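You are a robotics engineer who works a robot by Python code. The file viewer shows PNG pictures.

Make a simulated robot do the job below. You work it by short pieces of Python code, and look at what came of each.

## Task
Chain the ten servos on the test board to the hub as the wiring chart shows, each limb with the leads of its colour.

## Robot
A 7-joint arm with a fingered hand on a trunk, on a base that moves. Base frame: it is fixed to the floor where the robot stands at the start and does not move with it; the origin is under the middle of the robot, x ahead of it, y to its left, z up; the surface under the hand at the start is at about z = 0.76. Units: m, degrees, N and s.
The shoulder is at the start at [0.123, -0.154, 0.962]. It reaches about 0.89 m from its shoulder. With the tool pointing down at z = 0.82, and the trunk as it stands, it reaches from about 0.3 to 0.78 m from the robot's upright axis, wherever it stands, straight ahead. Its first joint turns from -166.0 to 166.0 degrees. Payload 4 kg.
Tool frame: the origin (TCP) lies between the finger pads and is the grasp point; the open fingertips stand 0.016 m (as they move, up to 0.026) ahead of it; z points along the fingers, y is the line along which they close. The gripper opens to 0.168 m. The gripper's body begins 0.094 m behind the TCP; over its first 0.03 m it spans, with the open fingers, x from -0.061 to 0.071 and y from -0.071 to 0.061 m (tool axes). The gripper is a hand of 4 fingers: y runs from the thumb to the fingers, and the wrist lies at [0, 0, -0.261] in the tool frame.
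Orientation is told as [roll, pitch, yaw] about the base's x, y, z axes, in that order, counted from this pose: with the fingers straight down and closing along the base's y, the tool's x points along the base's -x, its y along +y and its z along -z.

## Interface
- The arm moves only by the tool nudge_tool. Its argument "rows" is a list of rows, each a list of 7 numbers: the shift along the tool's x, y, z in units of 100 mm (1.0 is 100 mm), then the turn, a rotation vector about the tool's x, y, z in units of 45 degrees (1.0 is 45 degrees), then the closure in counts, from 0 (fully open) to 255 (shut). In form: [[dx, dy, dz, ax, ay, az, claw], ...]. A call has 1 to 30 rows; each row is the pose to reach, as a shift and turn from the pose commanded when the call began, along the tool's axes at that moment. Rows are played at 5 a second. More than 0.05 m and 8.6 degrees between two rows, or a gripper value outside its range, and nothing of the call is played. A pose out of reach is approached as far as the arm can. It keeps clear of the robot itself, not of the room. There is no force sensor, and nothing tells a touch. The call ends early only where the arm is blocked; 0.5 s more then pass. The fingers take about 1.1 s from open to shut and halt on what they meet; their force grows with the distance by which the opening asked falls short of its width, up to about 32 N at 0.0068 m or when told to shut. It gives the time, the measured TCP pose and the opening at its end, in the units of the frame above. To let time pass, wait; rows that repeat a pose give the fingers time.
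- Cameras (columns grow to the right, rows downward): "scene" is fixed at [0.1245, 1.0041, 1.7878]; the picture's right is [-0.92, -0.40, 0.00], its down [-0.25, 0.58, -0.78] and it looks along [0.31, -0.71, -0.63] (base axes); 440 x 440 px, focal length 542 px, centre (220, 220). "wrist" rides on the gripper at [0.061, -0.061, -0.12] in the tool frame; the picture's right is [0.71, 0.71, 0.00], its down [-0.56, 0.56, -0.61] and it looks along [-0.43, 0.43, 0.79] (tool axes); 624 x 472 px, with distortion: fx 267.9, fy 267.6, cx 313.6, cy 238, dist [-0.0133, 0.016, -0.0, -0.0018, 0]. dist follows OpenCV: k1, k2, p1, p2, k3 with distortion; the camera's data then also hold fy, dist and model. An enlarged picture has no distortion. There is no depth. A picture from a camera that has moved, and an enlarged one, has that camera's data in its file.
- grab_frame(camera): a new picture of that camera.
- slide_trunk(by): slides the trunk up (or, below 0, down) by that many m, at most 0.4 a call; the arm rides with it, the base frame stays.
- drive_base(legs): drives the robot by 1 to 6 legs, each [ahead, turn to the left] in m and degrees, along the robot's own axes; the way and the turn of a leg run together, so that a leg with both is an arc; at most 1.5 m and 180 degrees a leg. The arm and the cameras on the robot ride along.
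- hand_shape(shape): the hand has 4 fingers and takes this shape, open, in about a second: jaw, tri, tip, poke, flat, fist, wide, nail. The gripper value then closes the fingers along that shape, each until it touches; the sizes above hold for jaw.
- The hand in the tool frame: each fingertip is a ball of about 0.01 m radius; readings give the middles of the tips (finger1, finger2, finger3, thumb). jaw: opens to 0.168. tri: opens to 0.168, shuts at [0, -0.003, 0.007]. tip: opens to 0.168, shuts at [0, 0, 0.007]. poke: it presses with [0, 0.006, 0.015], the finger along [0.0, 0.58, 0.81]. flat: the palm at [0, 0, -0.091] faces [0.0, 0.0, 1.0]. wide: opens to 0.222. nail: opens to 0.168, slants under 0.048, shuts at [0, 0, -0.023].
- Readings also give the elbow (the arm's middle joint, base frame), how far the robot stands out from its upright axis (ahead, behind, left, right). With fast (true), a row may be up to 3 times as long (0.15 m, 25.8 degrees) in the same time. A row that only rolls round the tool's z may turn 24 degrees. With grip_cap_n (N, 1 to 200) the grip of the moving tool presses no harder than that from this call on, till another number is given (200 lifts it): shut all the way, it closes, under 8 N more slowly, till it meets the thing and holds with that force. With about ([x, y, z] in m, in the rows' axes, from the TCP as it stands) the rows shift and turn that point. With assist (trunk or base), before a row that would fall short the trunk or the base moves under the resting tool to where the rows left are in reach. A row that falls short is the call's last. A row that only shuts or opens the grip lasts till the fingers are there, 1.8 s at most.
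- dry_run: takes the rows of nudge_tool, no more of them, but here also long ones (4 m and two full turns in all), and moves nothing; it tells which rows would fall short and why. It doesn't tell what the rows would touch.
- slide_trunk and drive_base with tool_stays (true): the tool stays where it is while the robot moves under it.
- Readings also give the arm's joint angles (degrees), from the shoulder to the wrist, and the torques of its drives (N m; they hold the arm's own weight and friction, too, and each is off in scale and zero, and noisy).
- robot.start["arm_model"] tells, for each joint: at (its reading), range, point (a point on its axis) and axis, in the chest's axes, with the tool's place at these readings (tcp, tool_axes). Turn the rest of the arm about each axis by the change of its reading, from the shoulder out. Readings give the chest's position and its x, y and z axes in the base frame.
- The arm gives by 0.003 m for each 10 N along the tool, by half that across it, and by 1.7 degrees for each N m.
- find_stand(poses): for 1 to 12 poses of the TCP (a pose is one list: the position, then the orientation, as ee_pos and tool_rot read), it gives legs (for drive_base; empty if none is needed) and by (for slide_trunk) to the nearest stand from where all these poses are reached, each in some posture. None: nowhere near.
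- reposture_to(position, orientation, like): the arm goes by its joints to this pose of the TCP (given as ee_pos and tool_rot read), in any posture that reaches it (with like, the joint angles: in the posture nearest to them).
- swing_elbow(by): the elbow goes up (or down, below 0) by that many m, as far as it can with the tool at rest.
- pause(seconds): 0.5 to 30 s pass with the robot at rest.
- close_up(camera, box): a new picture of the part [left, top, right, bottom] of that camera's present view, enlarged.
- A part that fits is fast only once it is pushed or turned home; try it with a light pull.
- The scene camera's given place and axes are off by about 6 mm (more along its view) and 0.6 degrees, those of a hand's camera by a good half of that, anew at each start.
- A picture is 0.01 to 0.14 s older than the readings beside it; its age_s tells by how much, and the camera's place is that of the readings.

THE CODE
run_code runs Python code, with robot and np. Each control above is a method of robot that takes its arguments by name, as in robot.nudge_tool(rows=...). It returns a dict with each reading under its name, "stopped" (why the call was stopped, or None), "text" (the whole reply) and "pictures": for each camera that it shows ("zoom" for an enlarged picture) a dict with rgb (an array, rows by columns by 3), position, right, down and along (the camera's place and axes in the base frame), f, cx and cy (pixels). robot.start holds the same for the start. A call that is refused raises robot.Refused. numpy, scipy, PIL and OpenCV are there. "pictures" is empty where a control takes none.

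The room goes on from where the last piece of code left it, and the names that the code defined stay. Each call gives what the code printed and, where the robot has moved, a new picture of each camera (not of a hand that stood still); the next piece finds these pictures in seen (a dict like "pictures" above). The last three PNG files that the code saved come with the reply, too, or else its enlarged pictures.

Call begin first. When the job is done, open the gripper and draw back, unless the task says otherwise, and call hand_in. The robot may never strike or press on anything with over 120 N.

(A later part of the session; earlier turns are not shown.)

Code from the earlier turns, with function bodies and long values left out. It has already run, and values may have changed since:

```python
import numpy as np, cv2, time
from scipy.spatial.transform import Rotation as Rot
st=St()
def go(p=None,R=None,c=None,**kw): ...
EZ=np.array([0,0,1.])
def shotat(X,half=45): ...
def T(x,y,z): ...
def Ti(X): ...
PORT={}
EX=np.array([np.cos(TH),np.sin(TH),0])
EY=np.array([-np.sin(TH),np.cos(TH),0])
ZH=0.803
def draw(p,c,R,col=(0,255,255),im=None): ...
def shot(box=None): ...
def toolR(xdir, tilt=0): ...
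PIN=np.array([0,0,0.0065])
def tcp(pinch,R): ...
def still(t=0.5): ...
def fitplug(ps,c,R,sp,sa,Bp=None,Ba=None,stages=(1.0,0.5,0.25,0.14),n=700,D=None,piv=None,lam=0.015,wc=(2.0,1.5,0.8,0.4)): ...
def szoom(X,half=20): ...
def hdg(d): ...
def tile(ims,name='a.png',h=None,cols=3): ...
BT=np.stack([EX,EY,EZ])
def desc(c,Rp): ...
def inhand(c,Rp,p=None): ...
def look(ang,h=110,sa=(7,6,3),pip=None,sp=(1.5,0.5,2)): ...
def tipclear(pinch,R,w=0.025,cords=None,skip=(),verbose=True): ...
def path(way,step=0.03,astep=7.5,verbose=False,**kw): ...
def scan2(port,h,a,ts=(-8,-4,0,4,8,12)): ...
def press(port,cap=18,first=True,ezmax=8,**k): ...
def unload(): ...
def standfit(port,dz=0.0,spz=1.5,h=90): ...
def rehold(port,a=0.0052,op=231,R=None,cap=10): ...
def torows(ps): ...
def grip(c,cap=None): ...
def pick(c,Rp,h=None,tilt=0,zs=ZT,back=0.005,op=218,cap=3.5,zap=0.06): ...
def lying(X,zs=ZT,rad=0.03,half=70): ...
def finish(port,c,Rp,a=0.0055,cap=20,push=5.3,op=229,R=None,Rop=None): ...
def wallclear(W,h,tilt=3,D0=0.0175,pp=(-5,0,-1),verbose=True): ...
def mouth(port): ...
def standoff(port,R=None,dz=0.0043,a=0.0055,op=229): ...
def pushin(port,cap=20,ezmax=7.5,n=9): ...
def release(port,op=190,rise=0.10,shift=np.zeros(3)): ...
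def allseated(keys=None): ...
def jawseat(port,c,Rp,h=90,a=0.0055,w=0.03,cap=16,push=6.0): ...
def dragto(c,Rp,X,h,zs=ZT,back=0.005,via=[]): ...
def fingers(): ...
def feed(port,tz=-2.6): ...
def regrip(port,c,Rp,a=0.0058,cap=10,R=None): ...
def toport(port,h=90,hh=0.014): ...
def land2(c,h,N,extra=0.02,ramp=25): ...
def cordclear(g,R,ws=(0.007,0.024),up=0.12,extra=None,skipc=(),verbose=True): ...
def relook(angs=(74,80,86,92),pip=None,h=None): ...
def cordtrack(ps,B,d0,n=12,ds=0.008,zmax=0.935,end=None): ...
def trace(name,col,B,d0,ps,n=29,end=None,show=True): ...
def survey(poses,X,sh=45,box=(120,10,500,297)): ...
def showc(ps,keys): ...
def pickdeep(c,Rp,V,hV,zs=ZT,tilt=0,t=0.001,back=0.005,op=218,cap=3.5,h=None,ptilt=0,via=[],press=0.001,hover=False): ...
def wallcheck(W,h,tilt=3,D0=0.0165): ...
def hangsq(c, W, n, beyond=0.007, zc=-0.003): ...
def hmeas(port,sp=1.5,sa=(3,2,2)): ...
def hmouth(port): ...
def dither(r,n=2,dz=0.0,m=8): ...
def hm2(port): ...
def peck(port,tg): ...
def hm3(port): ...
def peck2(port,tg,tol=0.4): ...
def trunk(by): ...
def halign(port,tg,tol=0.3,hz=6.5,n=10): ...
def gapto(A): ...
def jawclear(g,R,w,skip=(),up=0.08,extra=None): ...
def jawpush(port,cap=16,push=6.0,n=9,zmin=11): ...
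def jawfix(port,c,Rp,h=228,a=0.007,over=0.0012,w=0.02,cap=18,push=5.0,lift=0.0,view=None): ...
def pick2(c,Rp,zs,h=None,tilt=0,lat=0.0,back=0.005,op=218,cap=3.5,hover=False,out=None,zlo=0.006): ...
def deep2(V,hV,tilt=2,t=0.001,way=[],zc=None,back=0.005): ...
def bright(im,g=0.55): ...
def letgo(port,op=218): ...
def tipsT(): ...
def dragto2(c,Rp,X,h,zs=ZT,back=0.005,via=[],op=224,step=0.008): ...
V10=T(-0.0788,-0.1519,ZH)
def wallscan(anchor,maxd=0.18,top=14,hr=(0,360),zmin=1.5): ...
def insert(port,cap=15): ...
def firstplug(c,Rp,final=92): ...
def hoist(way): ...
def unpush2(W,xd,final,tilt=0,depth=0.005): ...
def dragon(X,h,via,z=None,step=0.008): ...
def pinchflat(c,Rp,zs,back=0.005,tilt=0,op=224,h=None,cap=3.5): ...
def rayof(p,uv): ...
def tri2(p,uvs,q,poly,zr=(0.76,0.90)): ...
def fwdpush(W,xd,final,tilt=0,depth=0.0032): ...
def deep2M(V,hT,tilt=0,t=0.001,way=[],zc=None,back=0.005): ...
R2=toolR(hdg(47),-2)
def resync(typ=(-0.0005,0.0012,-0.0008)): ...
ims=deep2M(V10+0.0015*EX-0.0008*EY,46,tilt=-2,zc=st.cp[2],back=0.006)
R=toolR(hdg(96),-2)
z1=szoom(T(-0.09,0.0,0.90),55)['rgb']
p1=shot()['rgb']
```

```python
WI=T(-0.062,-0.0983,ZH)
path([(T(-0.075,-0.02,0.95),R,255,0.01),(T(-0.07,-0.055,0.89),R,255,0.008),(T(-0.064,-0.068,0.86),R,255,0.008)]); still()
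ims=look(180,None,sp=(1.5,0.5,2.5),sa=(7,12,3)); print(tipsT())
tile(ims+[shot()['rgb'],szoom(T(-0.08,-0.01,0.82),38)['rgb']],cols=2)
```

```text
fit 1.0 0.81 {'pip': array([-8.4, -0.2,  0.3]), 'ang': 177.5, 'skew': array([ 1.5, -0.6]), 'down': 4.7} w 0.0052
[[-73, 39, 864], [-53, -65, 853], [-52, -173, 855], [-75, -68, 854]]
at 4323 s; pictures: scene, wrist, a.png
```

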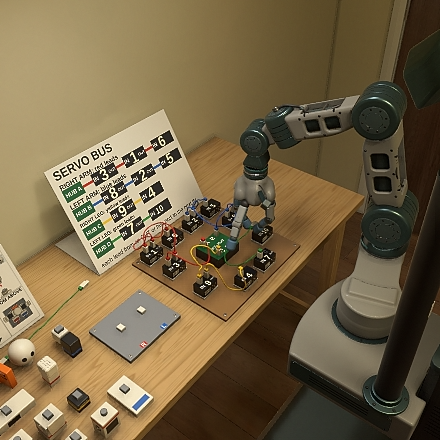

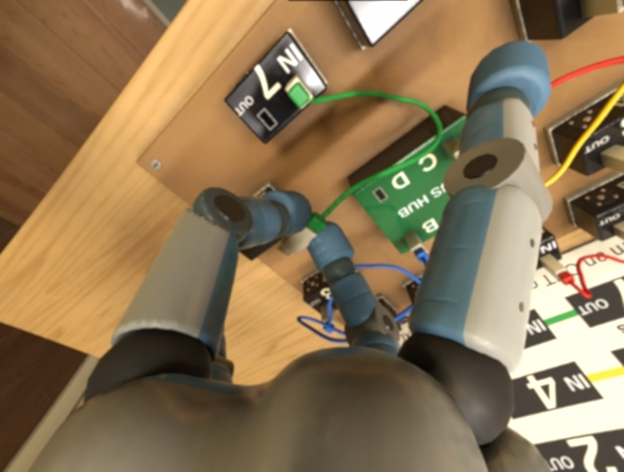

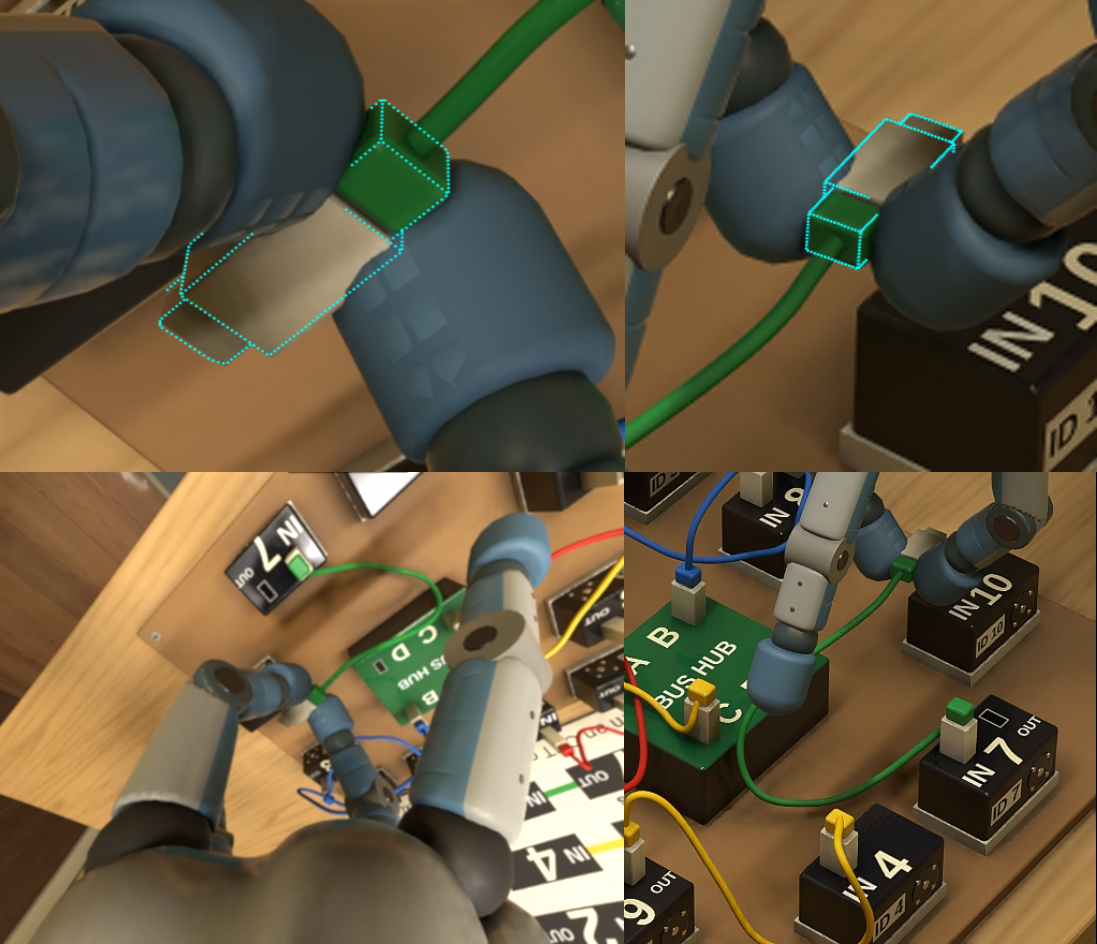

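```python
for x in (-0.056,-0.060,-0.064):
    for h in (274,278,282,286):
        print(x,h,wallclear(T(x,-0.0983,ZH),h,2,0.0165,pp=(-8,0,-1),verbose=False),end=' | ')
    print()
R_=toolR(hdg(102),-2); cordclear(T(-0.063,-0.072,0.787),R_,ws=(0.007,0.007)); cordclear(T(-0.059,-0.095,0.82),R_,ws=(0.007,0.007))
```

```text
-0.056 274 [ 7.7 -1.4 14.1  3.8] | -0.056 278 [ 7.5 -0.5 14.1  3.8] | -0.056 282 [ 7.2  1.7 12.5  3.8] | -0.056 286 [6.9 3.8 3.1 3.8] | 
-0.06 274 [ 7.7 -3.6 14.1  3.8] | -0.06 278 [ 7.5 -1.7 14.1  3.8] | -0.06 282 [ 7.2 -0.1  8.6  3.8] | -0.06 286 [ 6.9  2.1 -0.8  3.8] | 
-0.064 274 [ 7.7 -5.  14.1  3.8] | -0.064 278 [ 7.5 -3.9 14.1  3.8] | -0.064 282 [ 7.2 -1.6  4.7  3.8] | -0.064 286 [ 6.9  1.2 -4.8  3.8] | 
  cords f1,f2,f3,th,palm {'B2': [108, 13, 73, 78, 82], 'B1': [81, 6, 49, 79, 38], 'Y2': [21, 133, 185, 126, 125]}
  cords f1,f2,f3,th,palm {'B1': [83, -1, 58, 73, 59]}
at 4323 s; pictures: none, as the robot has not moved
```

```python
def wallupM(W,nd,final=86,tilt=2,D0=0.0165,depth=0.0036,mid=55,zhi=0.834):
    R=toolR(-nd,-tilt); pp=st.d['pip']/1000*[1,1,-1]; a=st.d['ang']%360; th0=180-a+tilt; final=final+tilt
    prof=np.array([(0.017,0.0011),(0.0155,0.0023)])-[pp[0],pp[2]]
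    lat=st.ct+0.016*st.Rt[:,0]; side=R[:,1]*lat[1]; bite=0.0018*np.clip((22-th0)/15,0,1)
    def P(th,D,back=0):
        t=np.radians(th); hz=prof[:,0]*np.cos(t)+prof[:,1]*np.sin(t); vz=prof[1,0]*np.sin(t)-prof[1,1]*np.cos(t)
        return tcp(W-(hz.max()+back)*nd+(vz-D)*EZ,R)-side
    path([(np.r_[P(th0,D0,0.005)[:2],zhi],R,255,0.008),(P(th0,D0,0.005),R,255,0.006),(None,None,255),(P(th0,D0,0.001),R,255,0.002)],astep=4); still()
    e=BT@(st.p-st.cp)*1000; print(' at wall',np.round(e,1),st.w); z=szoom(W,22); assert np.abs(e).max()<3.5
    D1=D0-(D0-depth)*0.3; way=[(P(th0,D1,-bite),R,255,0.0015)]
    m=max(mid,th0+8); n=max(2,int((m-th0)/5)); way+=[(P(t,D,-b),R,255) for t,D,b in zip(np.linspace(th0,m,n+1)[1:],np.linspace(D1,depth,n+1)[1:],np.linspace(bite,bite*0.6,n+1)[1:])]
    n=max(2,int((final-m)/6)); way+=[(P(t,depth,-b),R,255) for t,b in zip(np.linspace(m,final,n+1)[1:],np.linspace(bite*0.6,0,n+1)[1:])]
    path(way,astep=6); still(); print(' wall err',np.round(BT@(st.p-st.cp)*1000,1),st.w)
    path([(st.cp-0.006*nd,None,255,0.003),(st.cp-0.006*nd+[0,0,0.025],None,255,0.008)]); return z
z=wallupM(T(-0.0555,-0.0983,ZH),hdg(283),final=86,zhi=0.84)
go(st.cp+[0,0,0.015]-0.006*EX,toolR(hdg(92),-6),step=0.008,astep=4); still()
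ims=relook(angs=(94,100,106,112),pip=(-4.5,0,0))
tile([bright(i,0.7) for i in ims]+[z['rgb'],szoom(T(-0.07,-0.01,0.83),38)['rgb']],cols=2)
```

```text
at wall [-0.1 -0.3  0. ] 0.0052
 wall err [-0.7  2.7 -0.4] 0.0051
fit 0.97 {'pip': array([-6.2, -0.4,  1.6]), 'ang': 109.3, 'skew': array([3.7, 1.5]), 'down': 76.4} w 0.0051
at 4334 s; pictures: scene, wrist, a.png
```

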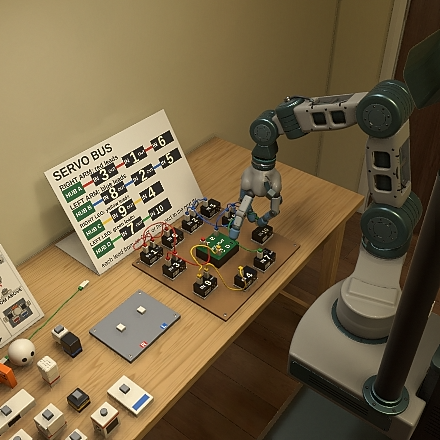

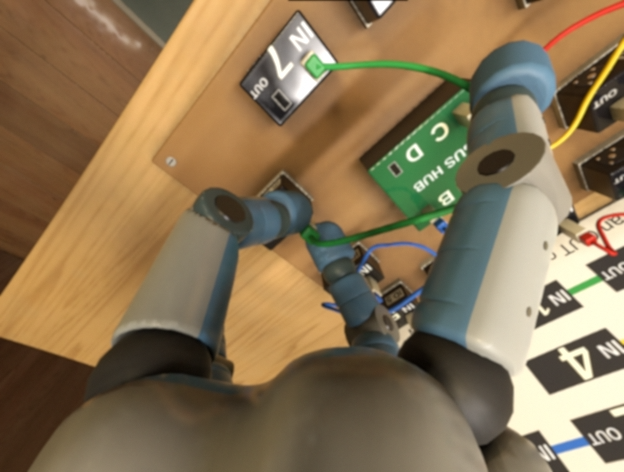

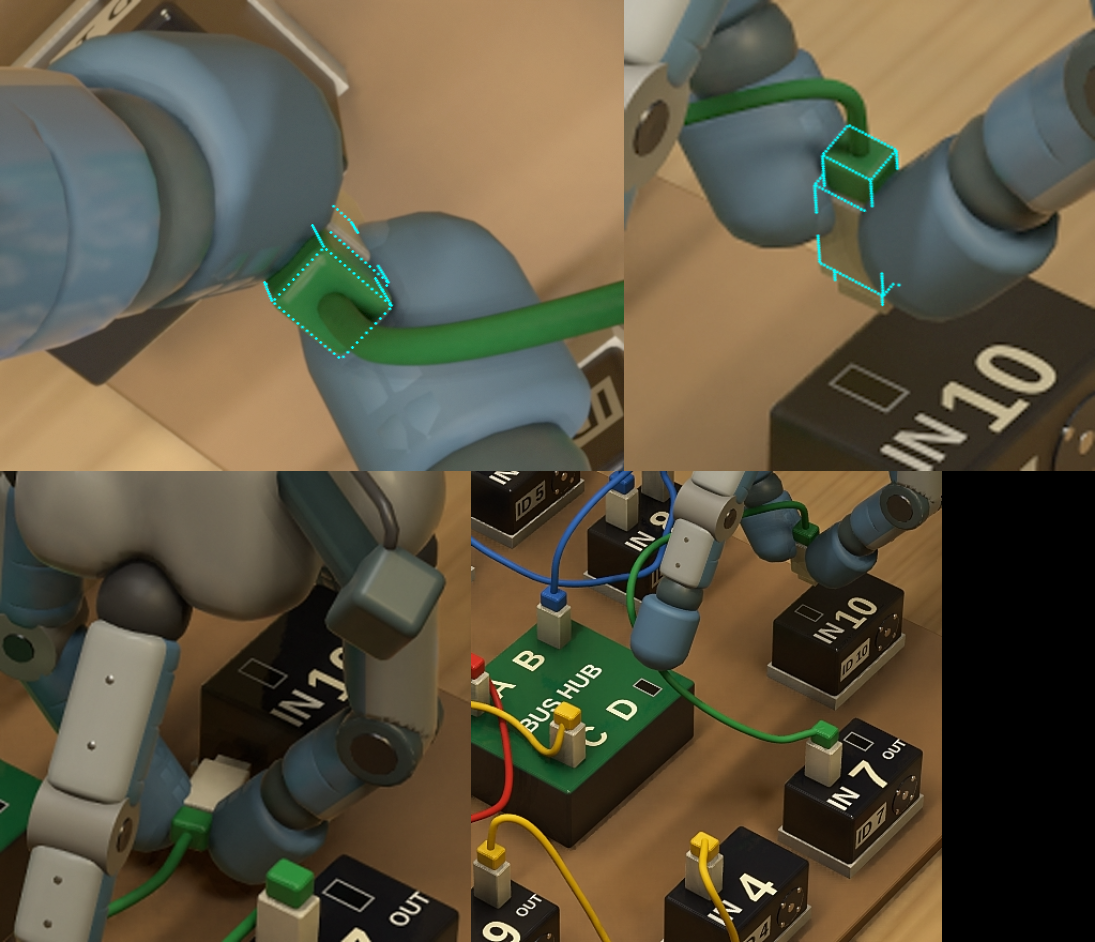

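```python
go(st.cp+[0,0,0.012],toolR(hdg(91),-16),step=0.008,astep=3); still()
ims=relook(angs=(100,106,112))
ims=toport('D',90,hh=0.016); print(st.w,tipsT())
tile([bright(i,0.7) for i in ims]+[shot()['rgb'],szoom(T(-0.03,-0.02,0.83),38)['rgb']],cols=2)
```

```text
fit 1.12 {'pip': array([-7.3, -0.3,  1.6]), 'ang': 107.4, 'skew': array([1.3, 2.6]), 'down': 88.0} w 0.0051
  tool hdg 92.2 tilt -17.4
 clear f1,f2,f3,th [[45.7, 1.7, 13.9, 10.4], [41.0, 1.7, 12.4, 10.4], [31.0, 1.7, 11.3, 10.4]]
  tip [ 0.1 -0.1 14.6] lean [ 0.4 -0.7] yaw 1.2 pip [-7.4 -0.4  1.8] ang 108.4 cc 0.62 err [ 0.2  0.8 -1.4]
0.0051 [[-28, 74, 880], [-15, -25, 842], [-21, -129, 815], [-37, -26, 843]]
at 4340 s; pictures: scene, wrist, a.png
```

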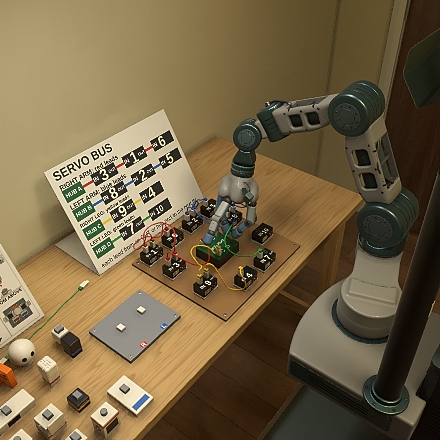

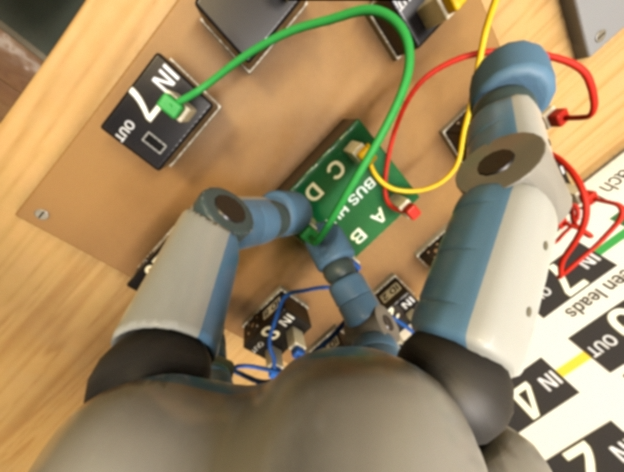

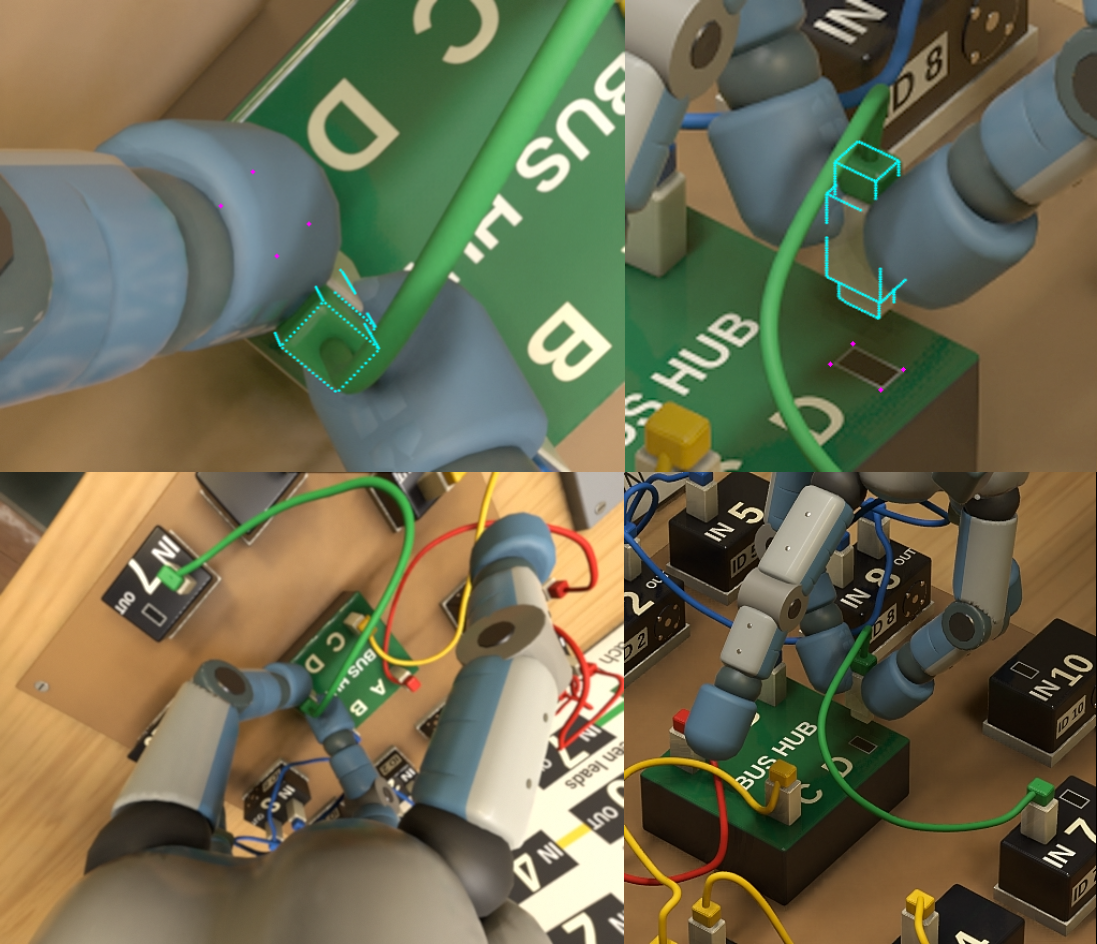

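```python
grip(255,cap=5)
ims=mouth('D'); print(st.w,tipsT())
tile([bright(i,0.7) for i in ims]+[shot([260,190,460,341])['rgb'],szoom(T(0.015,-0.03,0.83),20)['rgb']],cols=2)
```

```text
tip [0.2 0.1 4.3] lean [ 1.  -1.2] yaw 1.4 pip [-7.5 -0.2  2. ] ang 108.9 cc 0.57 err [ 0.1  1.5 -1.2]
  tip [ 0.5 -0.1  0.8] lean [ 1.2 -1.5] yaw 1.3 pip [-7.6 -0.1  2. ] ang 109.2 cc 0.5 err [-0.2  0.6 -1.7]
0.0056 [[-30, 71, 863], [-16, -26, 828], [-22, -125, 800], [-37, -27, 829]]
at 4344 s; pictures: scene, wrist, a.png
```

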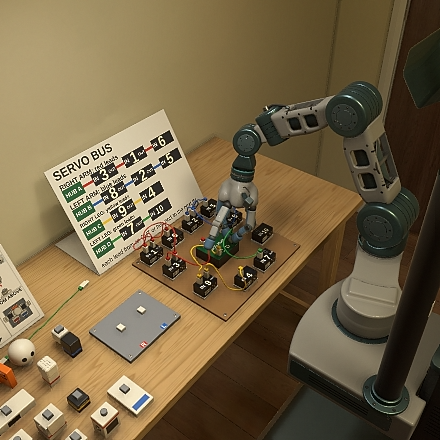

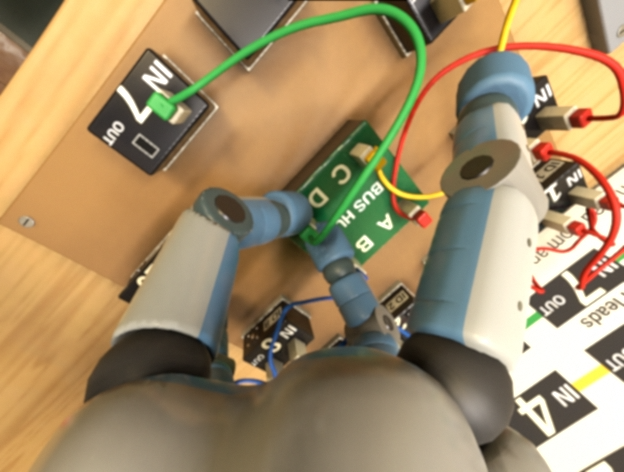

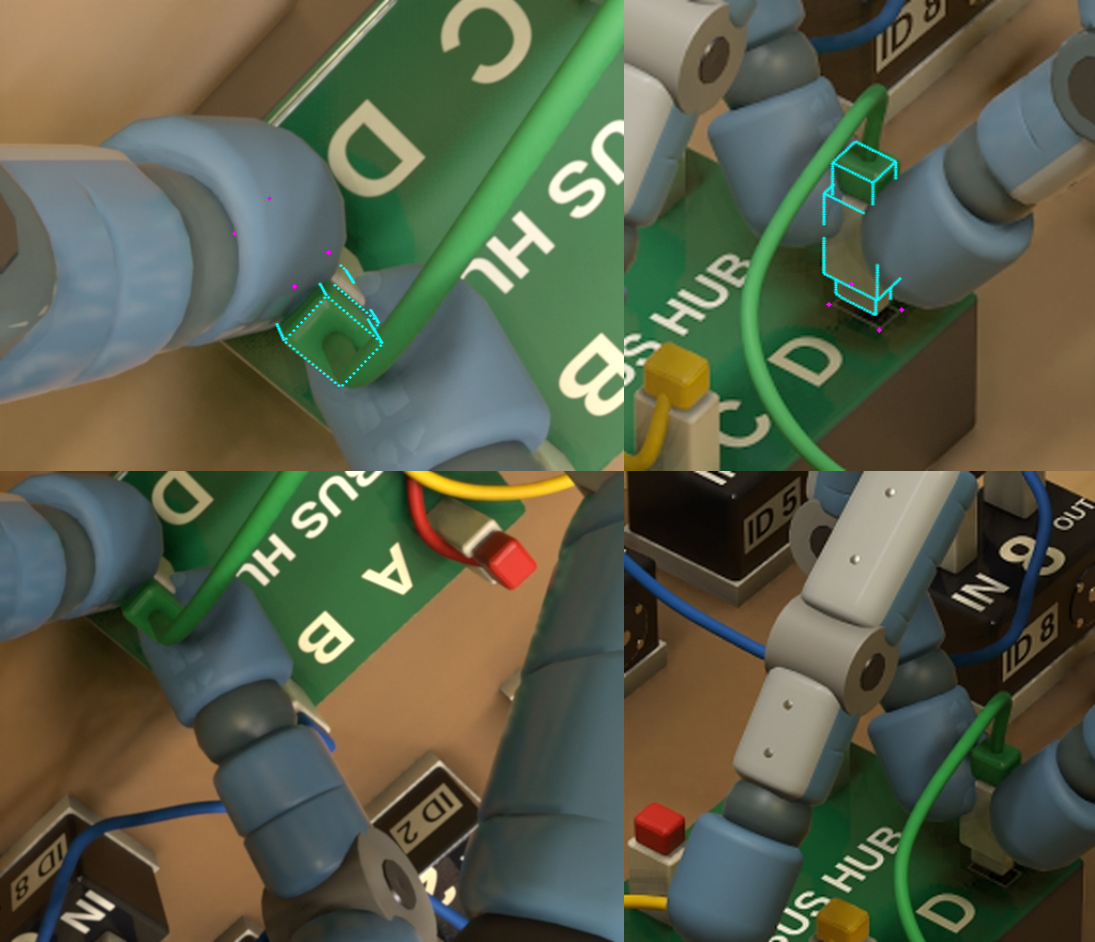

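```python
ims=feed('D'); print(st.w,tipsT(),'hp',((st.p+st.R@PIN)[2]-ZH)*1000)
c,Rp,ims2=standfit('D',0.0043,1.5,90); print(inhand(c,Rp))
tile([bright(i,0.7) for i in ims2],cols=2)
```

```text
feed [(1.0, -0.1), (-0.4, -0.1), (-0.8, 0.9), (-1.3, 1.8), (-3.0, 1.5)] w 0.0057
  tip [ 0.4 -0.1 -2.7] lean [ 1.4 -0.5] yaw 1.4 pip [-6.5 -0.3  2.3] ang 108.2 cc 0.46 err [-0.3  1.8  1.5]
0.0057 [[-31, 72, 859], [-17, -25, 824], [-23, -124, 796], [-38, -25, 825]] hp 21.10540245900372
  stand tip [ 0.2  0.3 -2.5] rot [-1.2 -0.  -1.4] fit 0.91 0.48
{'pip': array([-6.6,  0.7,  3.1]), 'ang': 107.6, 'skew': array([2.4, 1.2]), 'down': 88.6}
at 4350 s; pictures: scene, wrist, a.png
```

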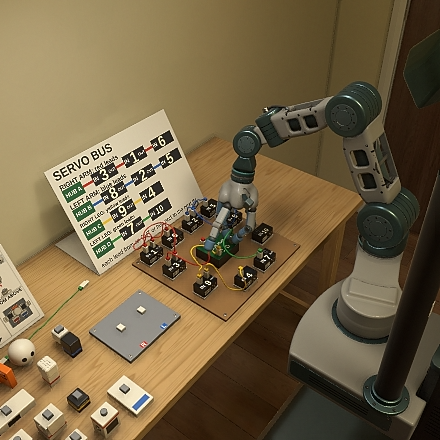

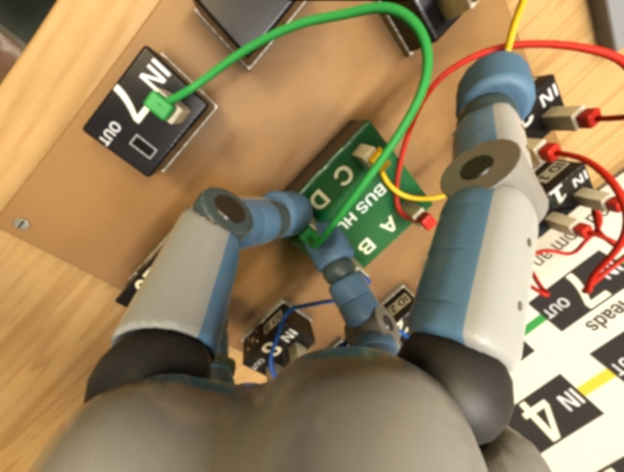

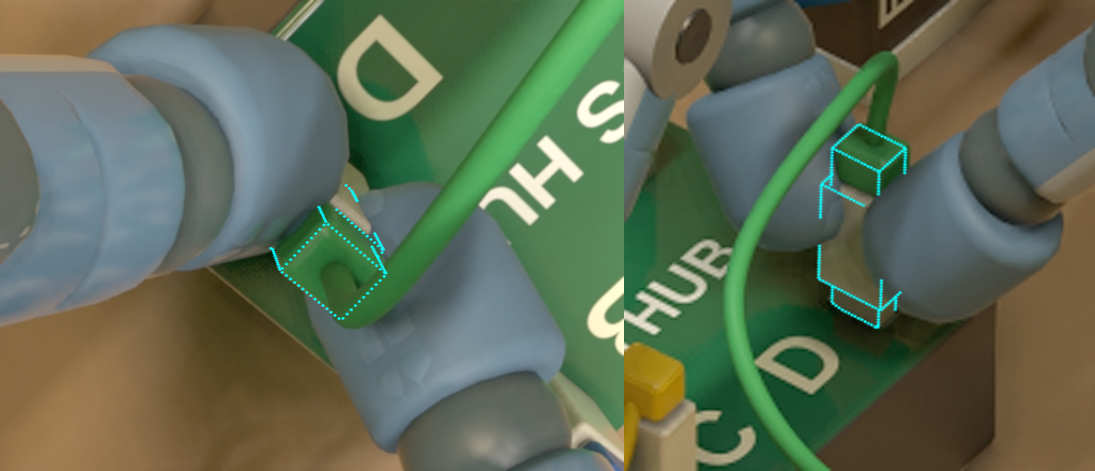

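```python
c,Rp,ims=standoff('D',toolR(hdg(91),-16),dz=0.0044,a=0.0075,op=231)
print(st.w,tipsT(),inhand(c,Rp))
tile([bright(i,0.7) for i in ims],cols=2)
```

```text
stand tip [-0.1 -1.  -4.4] rot [ 2.  25.3  2.6] fit 0.32 0.14
0.0158 [[-30, 88, 878], [-11, -25, 824], [-25, -149, 808], [-45, -25, 824]] {'pip': array([-7.9,  2.9, -7.8]), 'ang': 131.5, 'skew': array([-3.3,  2.3]), 'down': 64.5}
at 4353 s; pictures: scene, wrist, a.png
```

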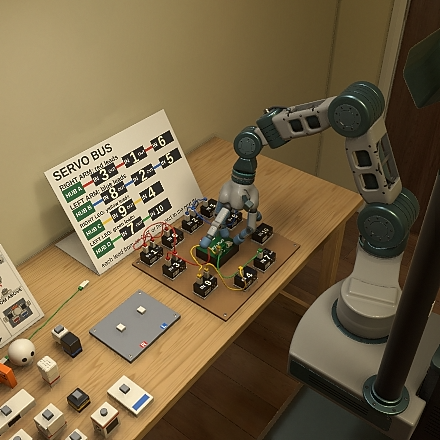

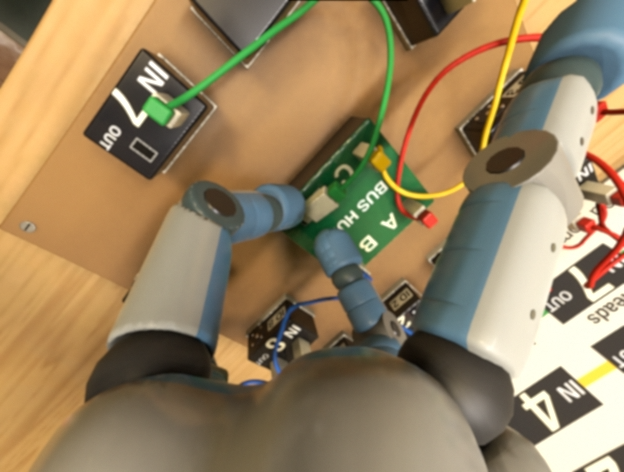

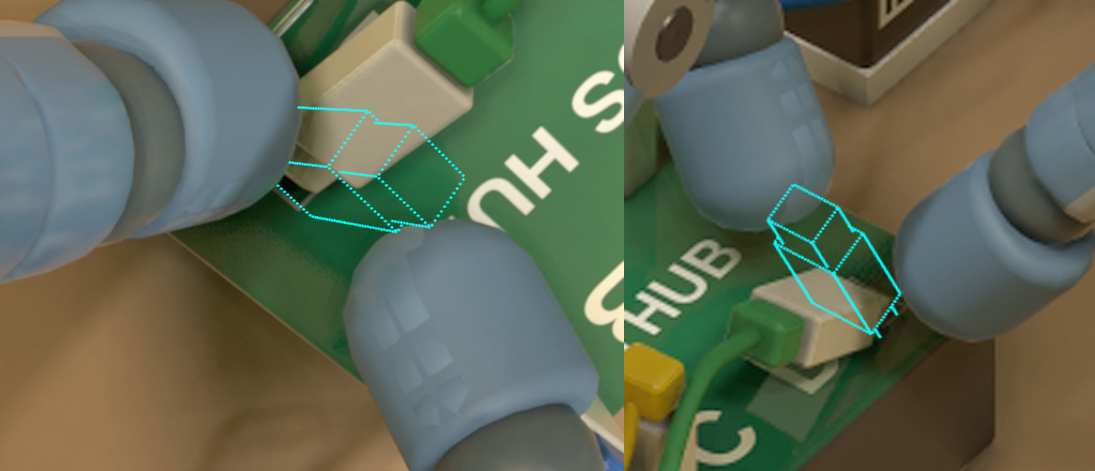

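```python
w=shotat(PORT['D']+0.012*EY+[0,0,0.008],45); z=szoom(PORT['D']+0.012*EY+[0,0,0.008],12); best=None
for th in (20,35,50):
    a=-np.cos(np.radians(th))*EY-np.sin(np.radians(th))*EZ; wv=-EX; G=np.stack([a,wv,np.cross(a,wv)],1); c0=PORT['D']+[0,0,0.002]-0.017*a
    c,Rp,s_,x=fitplug([w,z],c0,G,[2,2,2],[8,8,8],stages=(1.2,0.6,0.3,0.14)); print(th,round(s_,2),round(st.cc,2))
    if best is None or s_+st.cc>best[0]: best=(s_+st.cc,c,Rp)
_,c,Rp=best; desc(c,Rp); print('tip',np.round((Ti(c+0.017*Rp[:,0])-Ti(PORT['D']))*1000,1),inhand(c,Rp))
tile([bright(draw(w,c,Rp),0.7),bright(draw(z,c,Rp),0.7),szoom(T(-0.05,0.01,0.82),35)['rgb']],cols=3)
```

```text
20 1.39 0.83
35 1.4 0.83
50 1.14 0.56
 plug [-0.0288 -0.0121  0.8128] hdg -86.8 slope 27.2 width elev -2.4 normal elev -62.7
tip [-2.   0.8  2. ] {'pip': array([  6.4,  -1. , -16.5]), 'ang': 169.0, 'skew': array([1.9, 1.8]), 'down': 27.2}
at 4353 s; pictures: a.png
```

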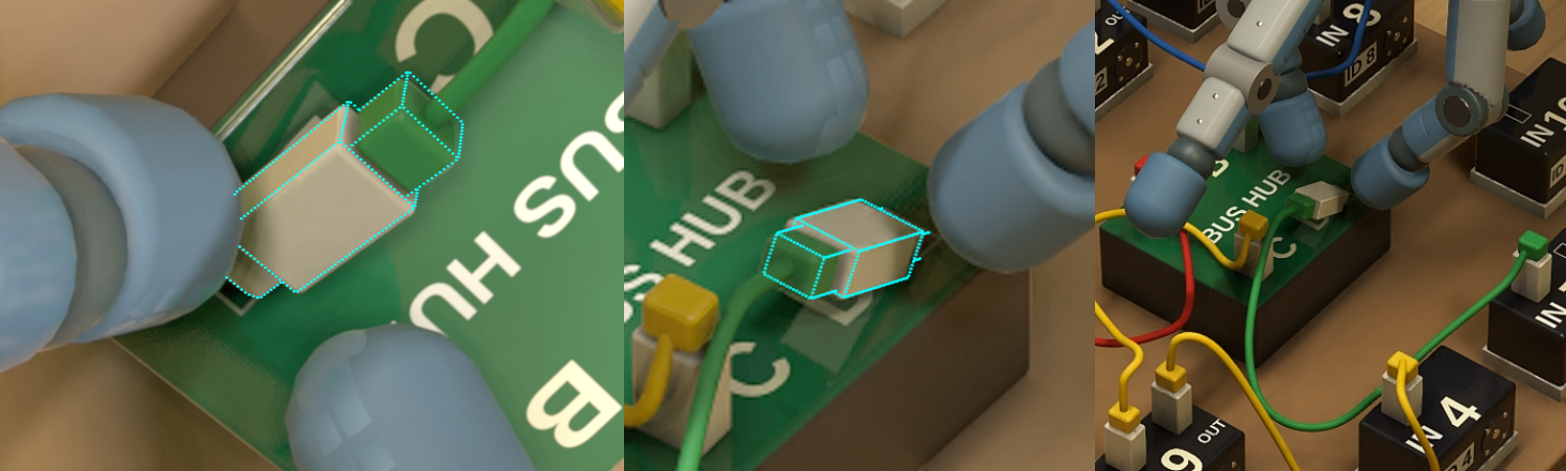

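```python
R=toolR(hdg(93),-13); g=c-0.0065*Rp[:,0]; print(np.round(Ti(g)*1000,1)); tipclear(g,R,0.016); cordclear(g,R)
g0=st.cp+st.cR@PIN
path([(tcp(g0+[0,0,0.003],R),R,226,0.003),(tcp(g+[0,0,0.009],R),R,226,0.004),(tcp(g+[0,0,0.003],R),R,226,0.003)],astep=3); still(); e=st.p-st.cp
w=shotat(c,45); z=szoom(c,12); c,Rp,s_,x=fitplug([w,z],c,Rp,[1,1,1],[4,4,4],stages=(0.7,0.4,0.2,0.14)); desc(c,Rp); print(inhand(c,Rp),np.round(BT@e*1000,1))
tile([bright(draw(w,c,Rp),0.7),bright(draw(z,c,Rp),0.7)],cols=3)
```

```text
[-29.1  -6.3 815.7]
 clear f1,f2,f3,th [[23.7, 2.5, 11.8, 4.6], [15.2, 2.5, 10.2, 4.6], [15.6, 2.5, 8.8, 4.6]]
  cords f1,f2,f3,th,palm {'R1': [1, 22, 121, 51, 105], 'Y1': [-1, 25, 118, 30, 96], 'B1': [82, 8, 22, 59, 42], 'Y2': [12, 100, 164, 71, 130]}
 plug [-0.0266 -0.0132  0.8107] hdg -88.1 slope 24.3 width elev -0.6 normal elev -65.6
{'pip': array([-11.8,   3.2,  -5.7]), 'ang': 168.5, 'skew': array([-0.9,  1. ]), 'down': 24.3} [-1.   1.3  1.9]
at 4356 s; pictures: scene, wrist, a.png
```

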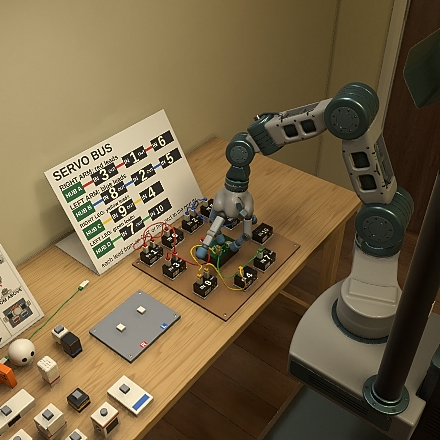

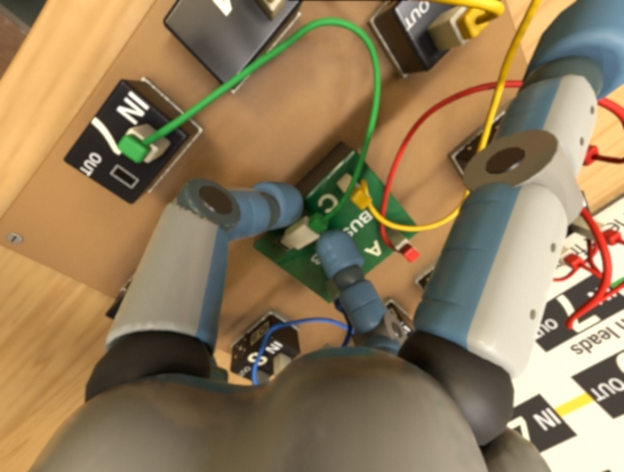

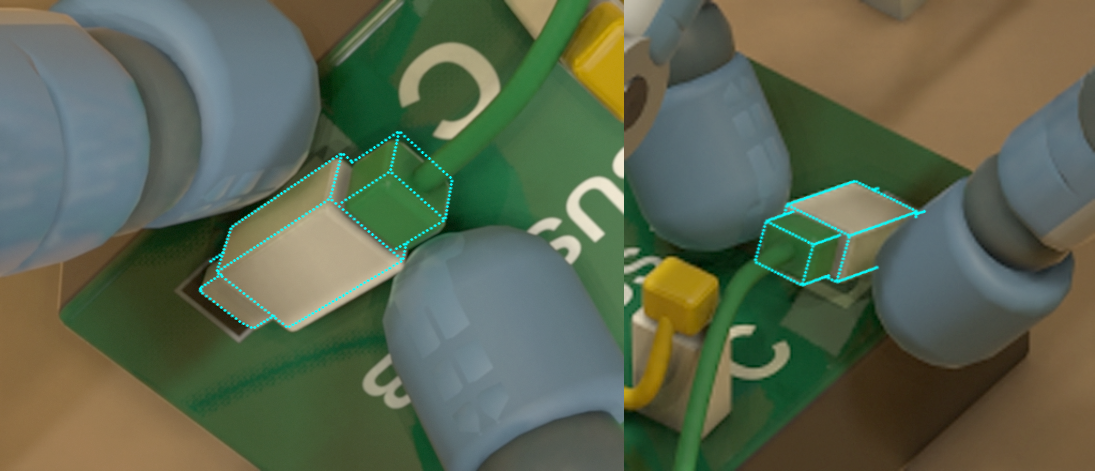

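```python
g=c-0.0062*Rp[:,0]; g[2]=max(g[2],ZH+0.0108); R=toolR(hdg(92),-13)
go(tcp(g,R)-0.6*e*[1,1,0]-[0,0,0.0005],R,226,step=0.002); still(); print(np.round(BT@(st.p-tcp(g,R))*1000,1),np.round(BT@(st.p-st.cp)*1000,1))
ez=(st.p-tcp(g,R))[2]
if ez>0.001: go(st.cp-[0,0,min(ez,0.0015)],step=0.001); still(); print(np.round(BT@(st.p-tcp(g,R))*1000,1),np.round(BT@(st.p-st.cp)*1000,1))
grip(255,cap=3.5); still(0.6); print(st.w,np.round(st.tips[[1,3],1:]*1000,1).tolist())
st.d=inhand(c,Rp); ims=look(st.d['ang'],None,sp=(1.5,0.5,2),sa=(5,8,3))
tile([bright(i,0.7) for i in ims],cols=3)
```

```text
[0.6 0.7 0.4] [-0.1  1.5  0.9]
0.0072 [[13.9, 6.7], [-13.9, 8.3]]
fit 1.29 0.69 {'pip': array([-6.3, -0.2, -0.8]), 'ang': 170.4, 'skew': array([2.4, 0.8]), 'down': 22.6} w 0.0072
at 4360 s; pictures: scene, wrist, a.png
```

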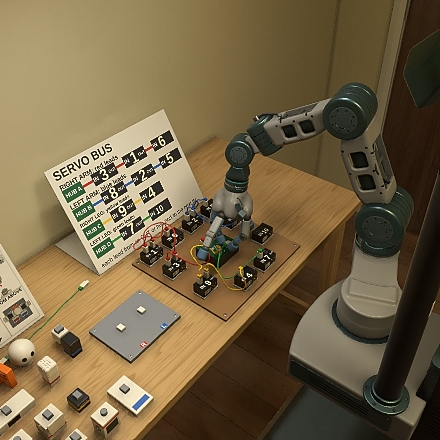

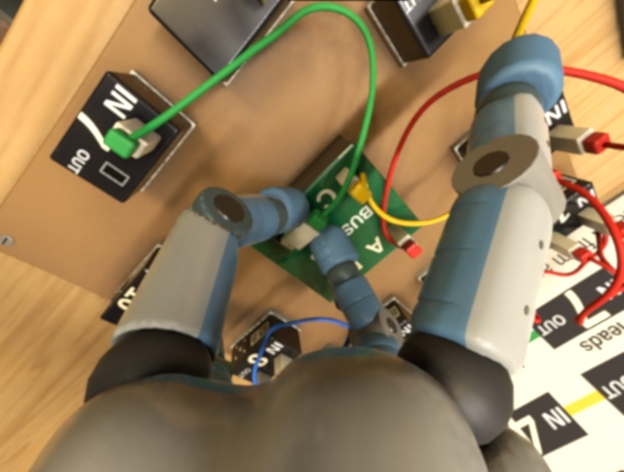

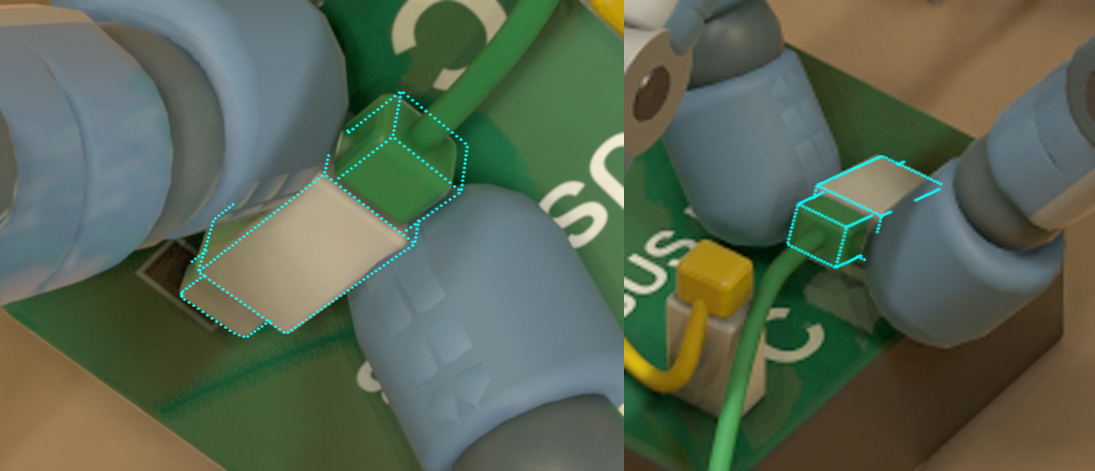

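```python
grip(255,cap=4)
path([(st.cp+[0,0,0.006],None,255,0.002),(st.cp+[0,0,0.05],None,255,0.008)]); still(); z0=szoom(T(0.0,0.02,0.83),38)['rgb']
R=toolR(hdg(100),-4)
path([(T(-0.06,-0.04,0.875),toolR(hdg(96),-8),255,0.008),(T(-0.062,-0.068,0.855),R,255,0.008)],astep=3); still()
ims=look(st.d['ang'],None,sp=(1.5,0.5,2),sa=(5,10,3))
tile([bright(i,0.7) for i in ims]+[z0,szoom(T(-0.04,0.0,0.83),45)['rgb']],cols=2)
```

```text
fit 1.1 0.74 {'pip': array([-5.7,  0.1, -0.6]), 'ang': 169.0, 'skew': array([ 1.5, -0.5]), 'down': 15.0} w 0.0052
at 4368 s; pictures: scene, wrist, a.png
```

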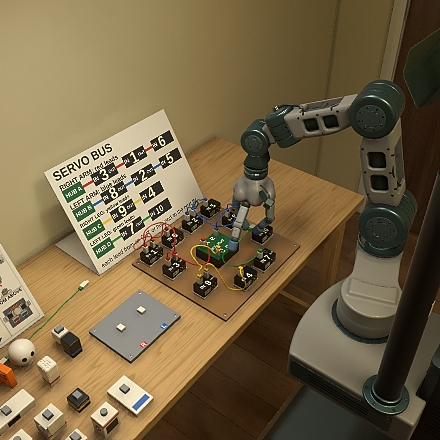

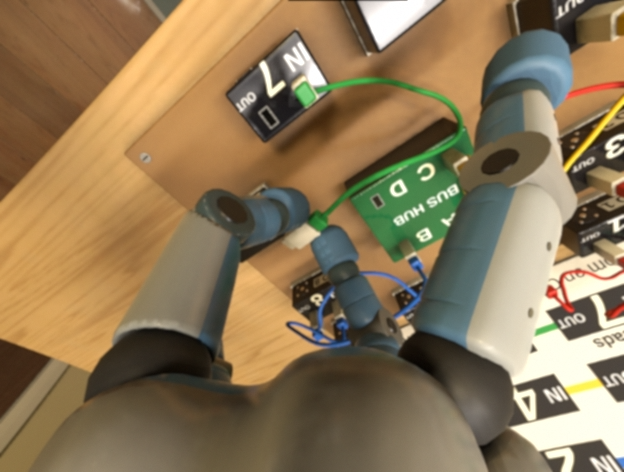

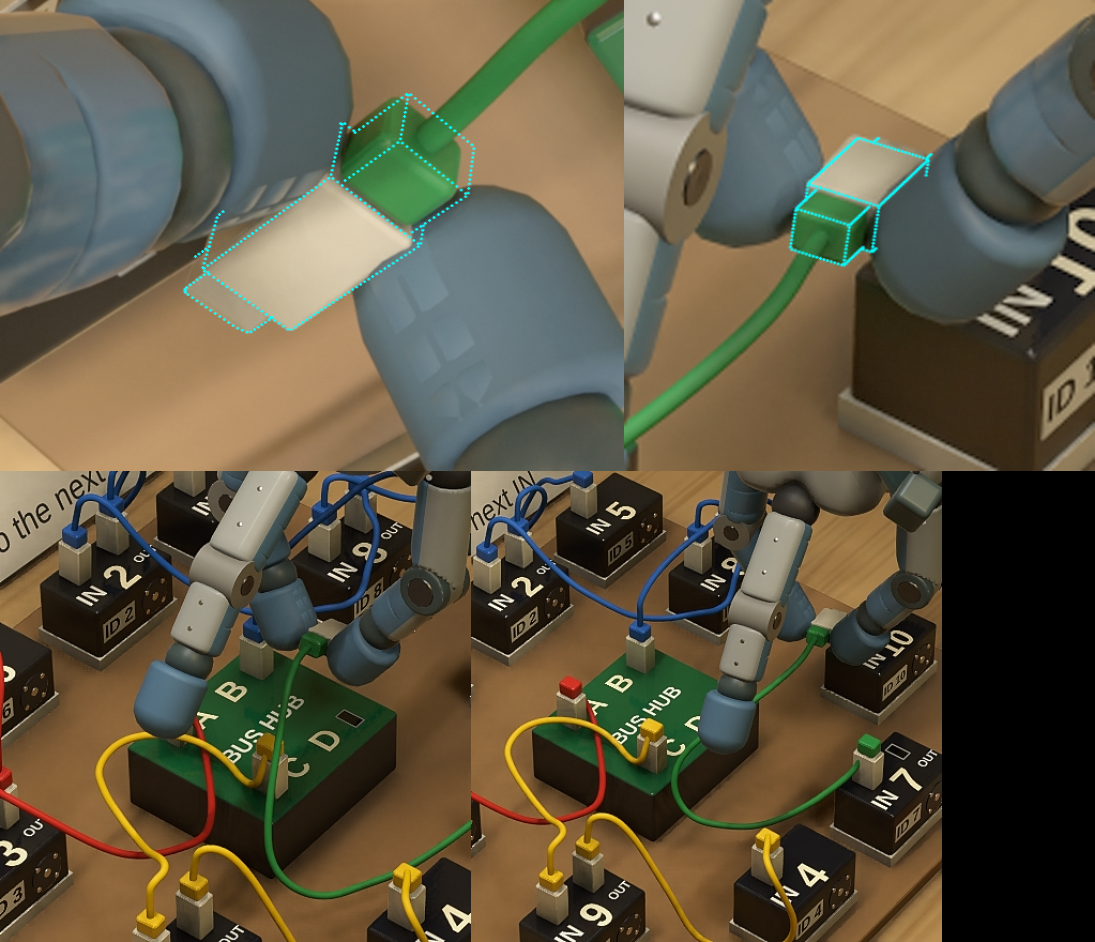

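```python
z=wallupM(T(-0.0555,-0.0983,ZH),hdg(283),final=87,zhi=0.84,D0=0.015)
z1=szoom(T(-0.07,0.0,0.82),38)['rgb']
go(st.cp+[0,0,0.015]-0.006*EX,toolR(hdg(92),-8),step=0.008,astep=4); still()
ims=relook(angs=(94,100,106,112),pip=(-4.5,0,0.5))
tile([bright(i,0.7) for i in ims]+[z1,szoom(T(-0.07,-0.01,0.83),38)['rgb']],cols=2)
```

```text
at wall [-1.6  2.3  0.3] 0.0052
 wall err [-1.5  1.  -0.7] 0.0059
fit 1.0 {'pip': array([-6.3,  0.1, -0.7]), 'ang': 111.0, 'skew': array([6.4, 1.6]), 'down': 75.5} w 0.0059
at 4378 s; pictures: scene, wrist, a.png
```

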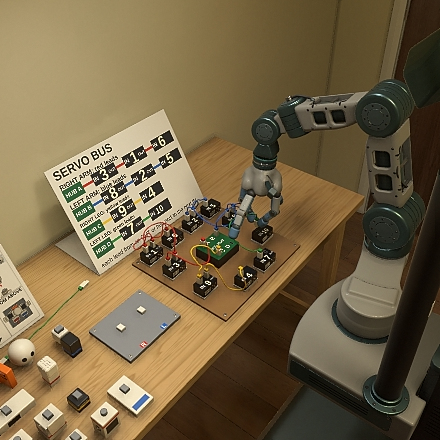

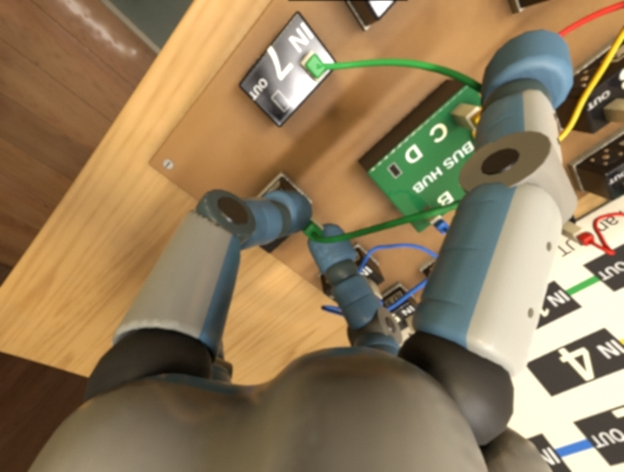

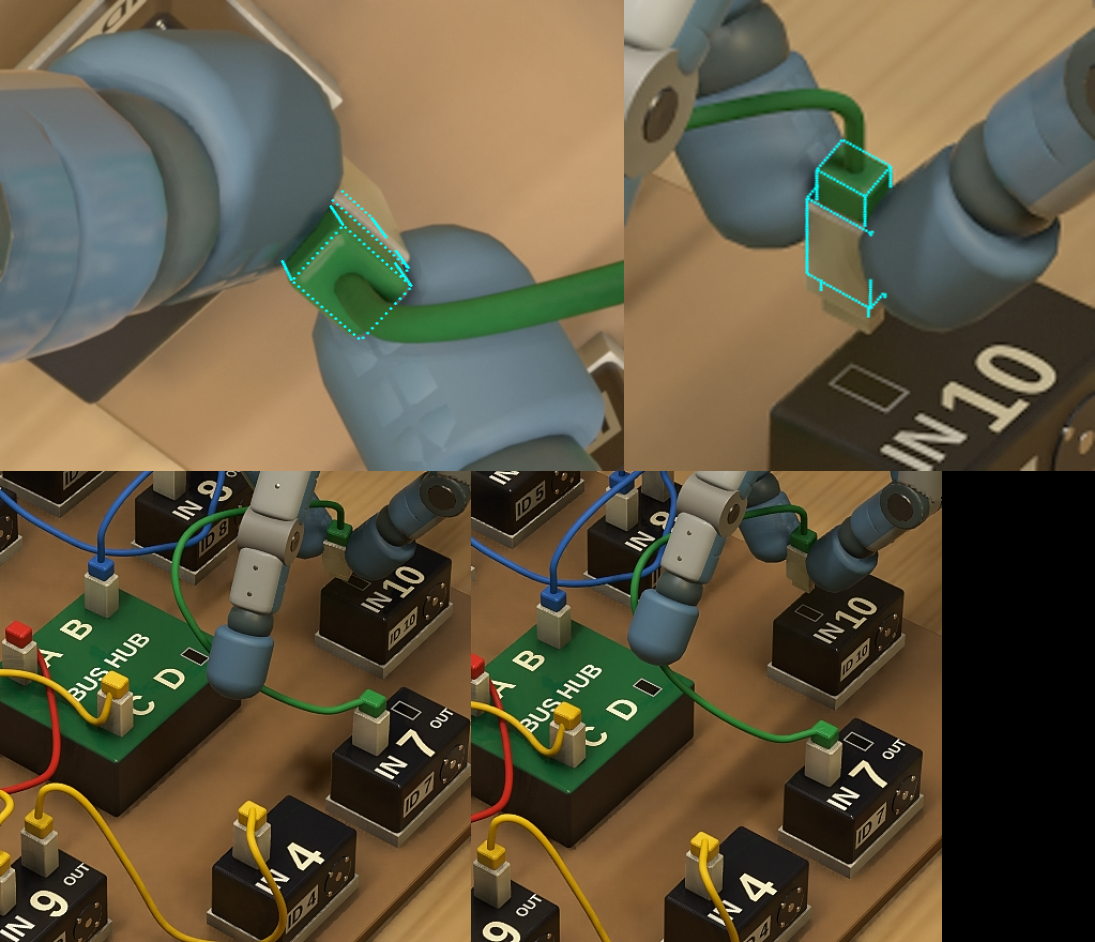

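```python
go(st.cp+[0,0,0.012],toolR(hdg(91),-14),step=0.008,astep=3); go(T(-0.028,-0.028,0.862),step=0.008); still()
ims=relook(angs=(96,101,106,111),pip=(-7,0,-1))
tile([bright(i,0.7) for i in ims],cols=2)
```

```text
fit 0.78 {'pip': array([-5.7, -0.7, -1.8]), 'ang': 104.1, 'skew': array([ 2.8, -2.2]), 'down': 87.1} w 0.0059
at 4382 s; pictures: scene, wrist, a.png
```

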